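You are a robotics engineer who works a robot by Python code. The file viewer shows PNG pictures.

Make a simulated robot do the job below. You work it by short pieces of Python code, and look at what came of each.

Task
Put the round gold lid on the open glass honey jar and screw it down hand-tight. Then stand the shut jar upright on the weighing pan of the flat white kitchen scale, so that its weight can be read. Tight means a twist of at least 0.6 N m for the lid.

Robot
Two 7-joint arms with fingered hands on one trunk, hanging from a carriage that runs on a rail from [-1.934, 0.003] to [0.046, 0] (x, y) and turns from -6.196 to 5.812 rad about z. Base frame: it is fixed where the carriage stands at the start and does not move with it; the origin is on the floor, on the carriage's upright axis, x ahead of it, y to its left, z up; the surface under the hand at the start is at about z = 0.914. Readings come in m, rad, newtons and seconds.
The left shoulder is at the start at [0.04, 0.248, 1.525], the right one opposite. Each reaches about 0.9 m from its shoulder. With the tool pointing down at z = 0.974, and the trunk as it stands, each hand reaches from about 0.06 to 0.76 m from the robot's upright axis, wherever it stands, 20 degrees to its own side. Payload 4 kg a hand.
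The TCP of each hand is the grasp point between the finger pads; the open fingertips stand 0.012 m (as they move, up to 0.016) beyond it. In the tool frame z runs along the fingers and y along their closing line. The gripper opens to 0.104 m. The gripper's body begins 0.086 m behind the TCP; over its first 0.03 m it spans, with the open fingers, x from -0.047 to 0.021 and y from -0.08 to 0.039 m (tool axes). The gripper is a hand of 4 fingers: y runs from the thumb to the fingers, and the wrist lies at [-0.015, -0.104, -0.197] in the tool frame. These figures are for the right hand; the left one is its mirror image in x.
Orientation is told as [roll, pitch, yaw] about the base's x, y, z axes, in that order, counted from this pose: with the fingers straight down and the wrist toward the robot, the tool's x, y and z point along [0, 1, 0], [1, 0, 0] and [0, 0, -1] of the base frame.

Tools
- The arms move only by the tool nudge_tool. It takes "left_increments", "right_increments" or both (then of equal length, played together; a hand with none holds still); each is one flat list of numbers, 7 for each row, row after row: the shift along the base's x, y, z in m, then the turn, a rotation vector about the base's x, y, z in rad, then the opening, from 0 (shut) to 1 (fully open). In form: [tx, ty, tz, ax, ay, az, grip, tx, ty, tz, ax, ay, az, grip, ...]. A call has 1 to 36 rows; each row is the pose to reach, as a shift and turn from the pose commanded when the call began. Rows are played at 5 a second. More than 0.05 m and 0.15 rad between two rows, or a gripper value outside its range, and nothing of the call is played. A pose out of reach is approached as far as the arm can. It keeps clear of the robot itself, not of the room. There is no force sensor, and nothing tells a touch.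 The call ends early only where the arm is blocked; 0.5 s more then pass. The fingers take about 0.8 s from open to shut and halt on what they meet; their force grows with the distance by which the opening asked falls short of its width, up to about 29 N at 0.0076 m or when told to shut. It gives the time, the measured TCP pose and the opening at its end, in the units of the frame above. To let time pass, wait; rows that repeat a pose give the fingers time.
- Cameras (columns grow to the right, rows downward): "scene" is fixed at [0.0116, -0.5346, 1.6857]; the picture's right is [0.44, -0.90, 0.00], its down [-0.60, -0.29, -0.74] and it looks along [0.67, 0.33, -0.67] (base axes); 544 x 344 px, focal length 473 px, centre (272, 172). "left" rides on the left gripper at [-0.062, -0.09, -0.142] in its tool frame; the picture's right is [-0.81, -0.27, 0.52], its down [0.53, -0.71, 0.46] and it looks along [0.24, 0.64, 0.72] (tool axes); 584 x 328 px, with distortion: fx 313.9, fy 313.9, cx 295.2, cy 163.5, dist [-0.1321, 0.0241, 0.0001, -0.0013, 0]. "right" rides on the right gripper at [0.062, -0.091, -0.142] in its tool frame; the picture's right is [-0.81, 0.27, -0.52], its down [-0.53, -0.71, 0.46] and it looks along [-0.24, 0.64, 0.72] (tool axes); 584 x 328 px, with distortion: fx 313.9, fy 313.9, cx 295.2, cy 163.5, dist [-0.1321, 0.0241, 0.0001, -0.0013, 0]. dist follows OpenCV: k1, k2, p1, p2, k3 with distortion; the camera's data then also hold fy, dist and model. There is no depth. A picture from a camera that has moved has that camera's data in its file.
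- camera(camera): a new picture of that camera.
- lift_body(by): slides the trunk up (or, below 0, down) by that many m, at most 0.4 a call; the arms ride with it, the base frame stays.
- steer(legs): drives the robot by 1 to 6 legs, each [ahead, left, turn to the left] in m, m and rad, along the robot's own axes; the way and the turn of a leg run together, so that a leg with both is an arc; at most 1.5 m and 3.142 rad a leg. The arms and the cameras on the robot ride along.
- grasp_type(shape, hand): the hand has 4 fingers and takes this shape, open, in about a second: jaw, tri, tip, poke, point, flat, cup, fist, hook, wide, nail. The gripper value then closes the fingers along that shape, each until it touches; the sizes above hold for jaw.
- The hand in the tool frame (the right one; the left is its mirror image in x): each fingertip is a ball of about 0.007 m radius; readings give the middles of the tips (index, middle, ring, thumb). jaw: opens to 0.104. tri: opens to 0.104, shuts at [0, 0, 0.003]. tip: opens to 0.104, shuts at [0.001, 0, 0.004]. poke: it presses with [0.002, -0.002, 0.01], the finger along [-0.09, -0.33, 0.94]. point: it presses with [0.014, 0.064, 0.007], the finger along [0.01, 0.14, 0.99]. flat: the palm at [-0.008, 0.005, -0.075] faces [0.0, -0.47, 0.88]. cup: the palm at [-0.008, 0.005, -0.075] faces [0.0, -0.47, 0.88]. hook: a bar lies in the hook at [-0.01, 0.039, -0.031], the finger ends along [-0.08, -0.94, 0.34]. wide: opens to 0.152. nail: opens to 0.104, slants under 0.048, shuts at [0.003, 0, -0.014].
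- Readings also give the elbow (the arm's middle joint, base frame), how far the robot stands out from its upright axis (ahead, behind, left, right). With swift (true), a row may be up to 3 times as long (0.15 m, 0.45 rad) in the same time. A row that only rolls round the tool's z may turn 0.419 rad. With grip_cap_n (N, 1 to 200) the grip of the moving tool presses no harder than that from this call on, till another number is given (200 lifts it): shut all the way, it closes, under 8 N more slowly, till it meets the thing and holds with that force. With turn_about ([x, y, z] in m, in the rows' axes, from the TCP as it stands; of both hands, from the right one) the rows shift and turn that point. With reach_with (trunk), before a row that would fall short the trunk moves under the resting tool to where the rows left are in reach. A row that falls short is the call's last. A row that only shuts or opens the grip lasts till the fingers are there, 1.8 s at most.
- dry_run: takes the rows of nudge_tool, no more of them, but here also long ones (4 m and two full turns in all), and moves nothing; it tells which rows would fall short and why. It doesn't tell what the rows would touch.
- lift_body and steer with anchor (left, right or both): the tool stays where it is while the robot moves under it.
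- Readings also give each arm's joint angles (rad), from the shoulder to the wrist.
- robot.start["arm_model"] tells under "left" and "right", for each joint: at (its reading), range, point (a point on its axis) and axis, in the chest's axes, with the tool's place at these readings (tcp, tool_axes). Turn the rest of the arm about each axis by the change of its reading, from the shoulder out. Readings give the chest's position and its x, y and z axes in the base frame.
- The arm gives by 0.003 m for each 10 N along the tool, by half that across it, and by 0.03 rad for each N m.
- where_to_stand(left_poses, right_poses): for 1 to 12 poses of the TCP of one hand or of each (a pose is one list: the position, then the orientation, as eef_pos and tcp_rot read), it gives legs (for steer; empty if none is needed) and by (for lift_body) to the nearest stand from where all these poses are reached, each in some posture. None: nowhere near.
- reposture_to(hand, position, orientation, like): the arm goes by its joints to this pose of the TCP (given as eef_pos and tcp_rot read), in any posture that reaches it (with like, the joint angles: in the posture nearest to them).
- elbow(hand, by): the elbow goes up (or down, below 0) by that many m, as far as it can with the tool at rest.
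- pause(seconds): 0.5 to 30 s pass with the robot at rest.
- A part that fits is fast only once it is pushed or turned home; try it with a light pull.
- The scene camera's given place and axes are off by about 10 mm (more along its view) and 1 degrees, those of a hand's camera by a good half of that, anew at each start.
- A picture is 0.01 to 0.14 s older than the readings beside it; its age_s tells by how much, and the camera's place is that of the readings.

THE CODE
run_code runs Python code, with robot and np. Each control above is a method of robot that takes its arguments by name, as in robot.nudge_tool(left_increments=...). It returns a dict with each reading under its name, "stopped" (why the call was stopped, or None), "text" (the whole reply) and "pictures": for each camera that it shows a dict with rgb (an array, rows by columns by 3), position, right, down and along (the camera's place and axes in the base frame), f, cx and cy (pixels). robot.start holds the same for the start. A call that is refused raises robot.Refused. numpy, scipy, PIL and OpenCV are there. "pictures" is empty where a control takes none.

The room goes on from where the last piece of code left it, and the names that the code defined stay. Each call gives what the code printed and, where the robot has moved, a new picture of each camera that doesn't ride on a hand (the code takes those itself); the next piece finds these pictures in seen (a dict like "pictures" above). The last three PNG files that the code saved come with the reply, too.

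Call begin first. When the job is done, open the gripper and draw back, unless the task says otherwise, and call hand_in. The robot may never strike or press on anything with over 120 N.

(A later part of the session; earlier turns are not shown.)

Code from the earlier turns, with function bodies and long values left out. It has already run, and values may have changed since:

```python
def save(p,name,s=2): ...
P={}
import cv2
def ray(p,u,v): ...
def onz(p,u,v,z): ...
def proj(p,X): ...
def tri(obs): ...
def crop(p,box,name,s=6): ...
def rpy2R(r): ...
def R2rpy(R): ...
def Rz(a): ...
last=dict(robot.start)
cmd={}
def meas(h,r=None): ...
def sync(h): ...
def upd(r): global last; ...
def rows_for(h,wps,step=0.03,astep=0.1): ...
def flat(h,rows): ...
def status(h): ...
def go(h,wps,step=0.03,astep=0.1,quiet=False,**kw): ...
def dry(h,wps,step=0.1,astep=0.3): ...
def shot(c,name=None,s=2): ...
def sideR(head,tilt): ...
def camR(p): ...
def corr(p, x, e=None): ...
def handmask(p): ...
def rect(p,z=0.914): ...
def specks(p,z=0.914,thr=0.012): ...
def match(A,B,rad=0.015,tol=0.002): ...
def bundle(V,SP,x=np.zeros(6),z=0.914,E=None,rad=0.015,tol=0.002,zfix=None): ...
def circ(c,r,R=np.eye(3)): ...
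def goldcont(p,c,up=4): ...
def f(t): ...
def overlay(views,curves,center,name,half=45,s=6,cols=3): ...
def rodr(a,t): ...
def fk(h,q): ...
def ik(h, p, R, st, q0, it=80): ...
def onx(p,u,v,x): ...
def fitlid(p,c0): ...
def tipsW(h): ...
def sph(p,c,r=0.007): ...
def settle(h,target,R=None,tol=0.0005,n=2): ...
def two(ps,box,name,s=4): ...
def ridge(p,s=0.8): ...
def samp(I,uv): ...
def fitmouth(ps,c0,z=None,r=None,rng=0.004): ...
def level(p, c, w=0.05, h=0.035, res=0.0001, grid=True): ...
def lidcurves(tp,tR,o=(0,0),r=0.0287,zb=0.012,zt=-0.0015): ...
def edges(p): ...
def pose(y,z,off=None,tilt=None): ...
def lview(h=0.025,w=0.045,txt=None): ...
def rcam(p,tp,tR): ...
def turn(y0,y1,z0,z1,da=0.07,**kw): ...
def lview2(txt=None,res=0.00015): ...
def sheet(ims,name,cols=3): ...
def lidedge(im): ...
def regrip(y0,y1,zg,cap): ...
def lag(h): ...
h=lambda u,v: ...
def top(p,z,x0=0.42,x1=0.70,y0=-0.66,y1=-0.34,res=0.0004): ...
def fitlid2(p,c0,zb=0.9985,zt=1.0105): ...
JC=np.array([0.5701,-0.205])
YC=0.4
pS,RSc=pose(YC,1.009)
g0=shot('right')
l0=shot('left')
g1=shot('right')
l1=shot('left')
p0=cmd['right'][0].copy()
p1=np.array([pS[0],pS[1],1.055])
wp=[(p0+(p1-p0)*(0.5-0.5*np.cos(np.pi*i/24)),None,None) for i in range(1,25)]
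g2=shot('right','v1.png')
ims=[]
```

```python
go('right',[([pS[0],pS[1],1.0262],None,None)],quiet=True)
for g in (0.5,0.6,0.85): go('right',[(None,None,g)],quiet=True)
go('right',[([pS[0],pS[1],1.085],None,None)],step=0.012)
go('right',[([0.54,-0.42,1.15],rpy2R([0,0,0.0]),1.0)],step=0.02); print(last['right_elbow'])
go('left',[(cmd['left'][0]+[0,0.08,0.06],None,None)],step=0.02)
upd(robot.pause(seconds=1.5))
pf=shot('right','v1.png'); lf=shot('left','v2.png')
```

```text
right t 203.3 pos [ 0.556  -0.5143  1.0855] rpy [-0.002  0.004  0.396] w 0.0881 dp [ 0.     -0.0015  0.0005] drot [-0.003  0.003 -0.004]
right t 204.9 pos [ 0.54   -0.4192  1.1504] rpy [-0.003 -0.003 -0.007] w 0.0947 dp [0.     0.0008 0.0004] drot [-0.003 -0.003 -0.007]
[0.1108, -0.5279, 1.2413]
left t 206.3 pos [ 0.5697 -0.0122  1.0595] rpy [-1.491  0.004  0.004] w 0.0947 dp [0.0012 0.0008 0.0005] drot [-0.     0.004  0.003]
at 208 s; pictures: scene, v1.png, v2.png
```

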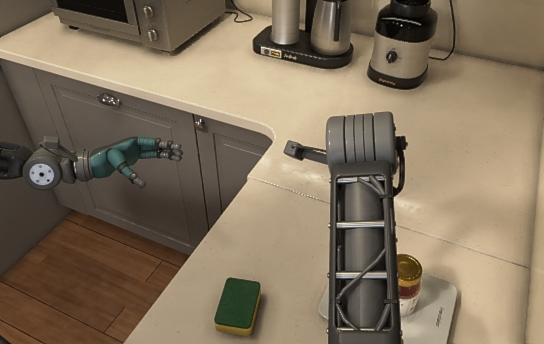

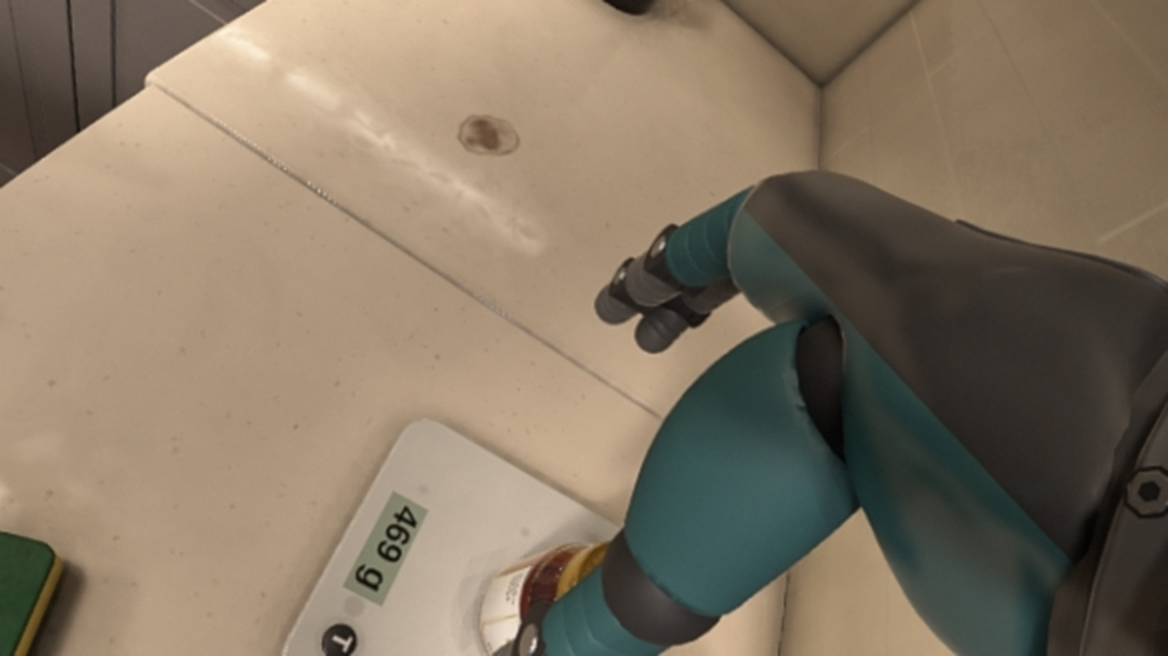

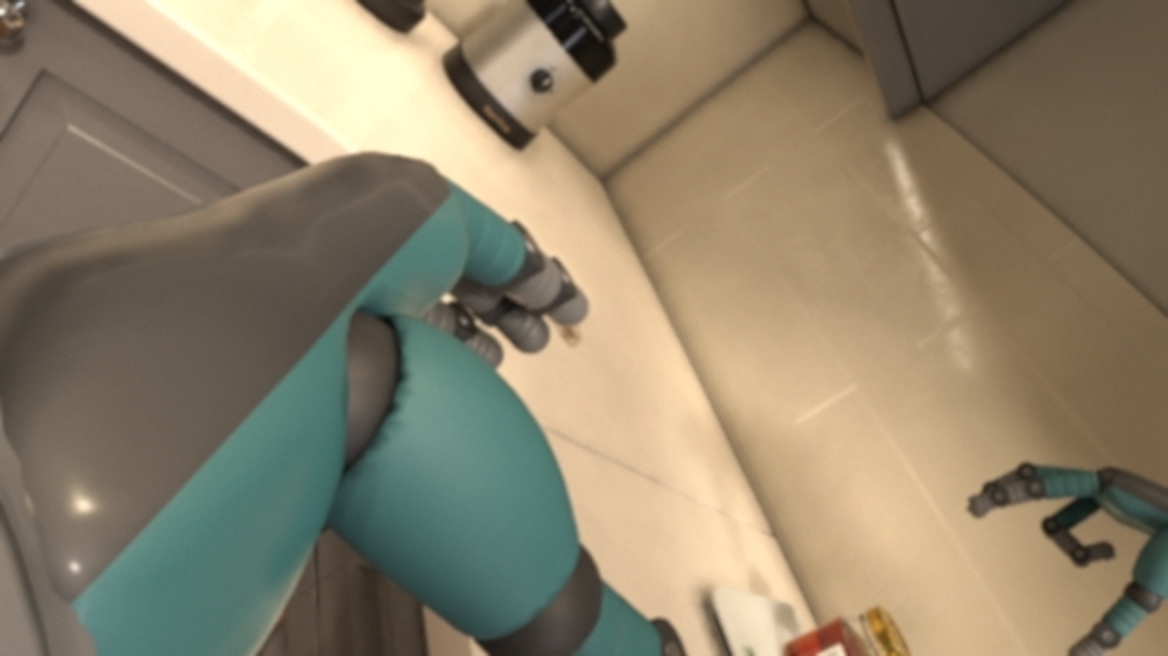

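```python
go('left',[(cmd['left'][0]+[-0.02,0.07,0.02],None,None)],step=0.02)
go('right',[([0.54,-0.21,1.17],rpy2R([0,0,-0.3]),1.0)],step=0.025); print(last['right_elbow'])
upd(robot.pause(seconds=2))
sf=shot('scene'); crop(sf,(190,200,500,344),'a.png',5)
two([P['scene'],sf],(0,0,544,344),'b.png',2)
```

```text
left t 211.3 pos [0.5484 0.0582 1.0808] rpy [-1.491  0.005  0.003] w 0.0947 dp [-0.0001  0.0012  0.0018] drot [-0.     0.005  0.002]
right t 213.5 pos [ 0.5428 -0.2123  1.1686] rpy [ 0.003 -0.003 -0.299] w 0.0947 dp [ 0.0028 -0.0023 -0.0014] drot [ 0.002 -0.004  0.001]
[0.2264, -0.4277, 1.2026]
at 215 s; pictures: scene, a.png
```

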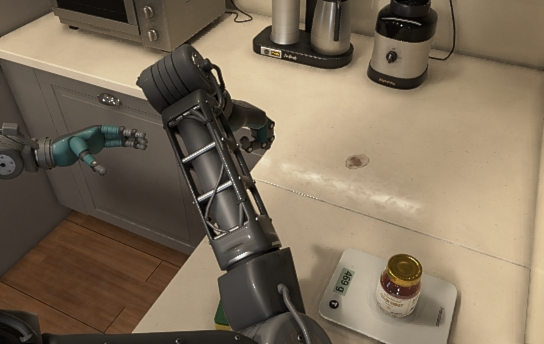

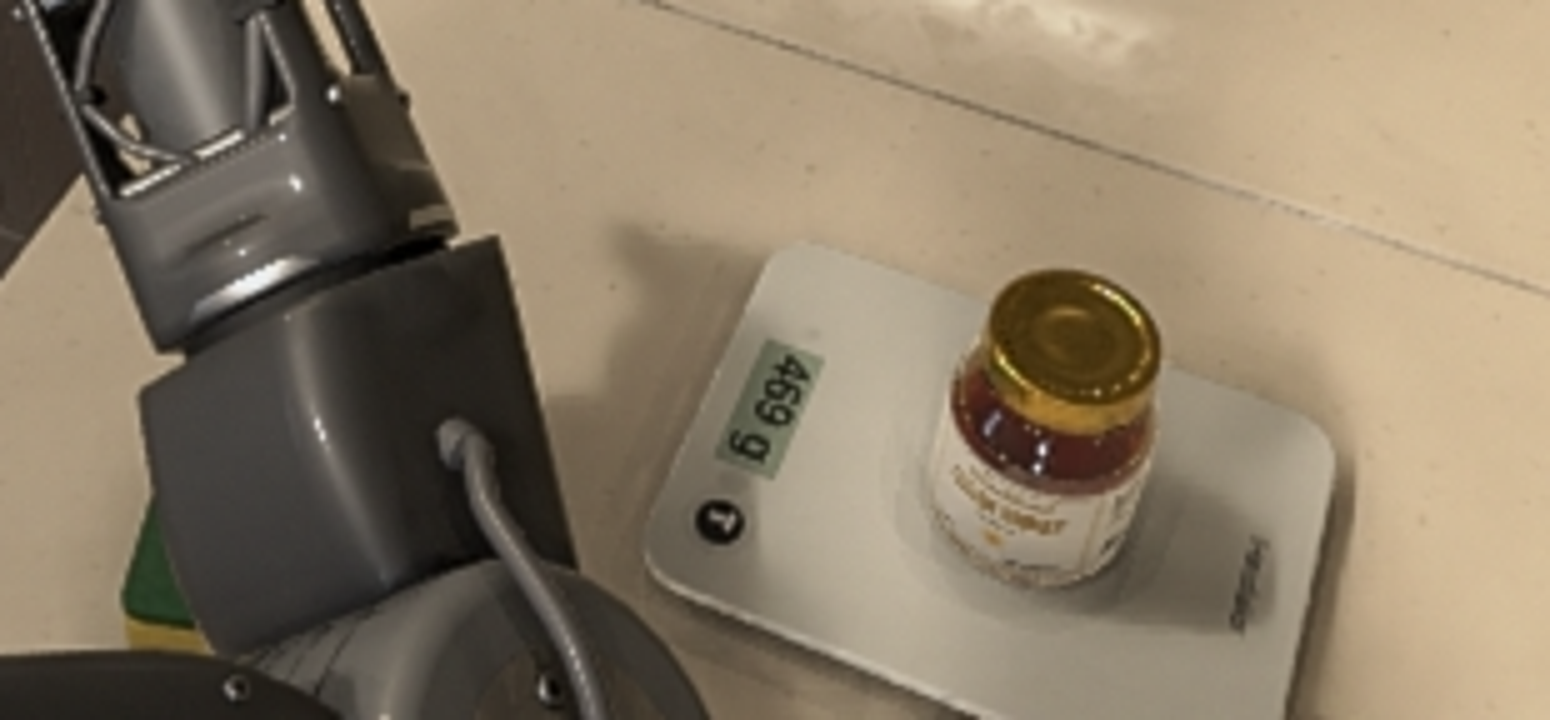

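Request:
hand_in()

```text
Handed in.
```

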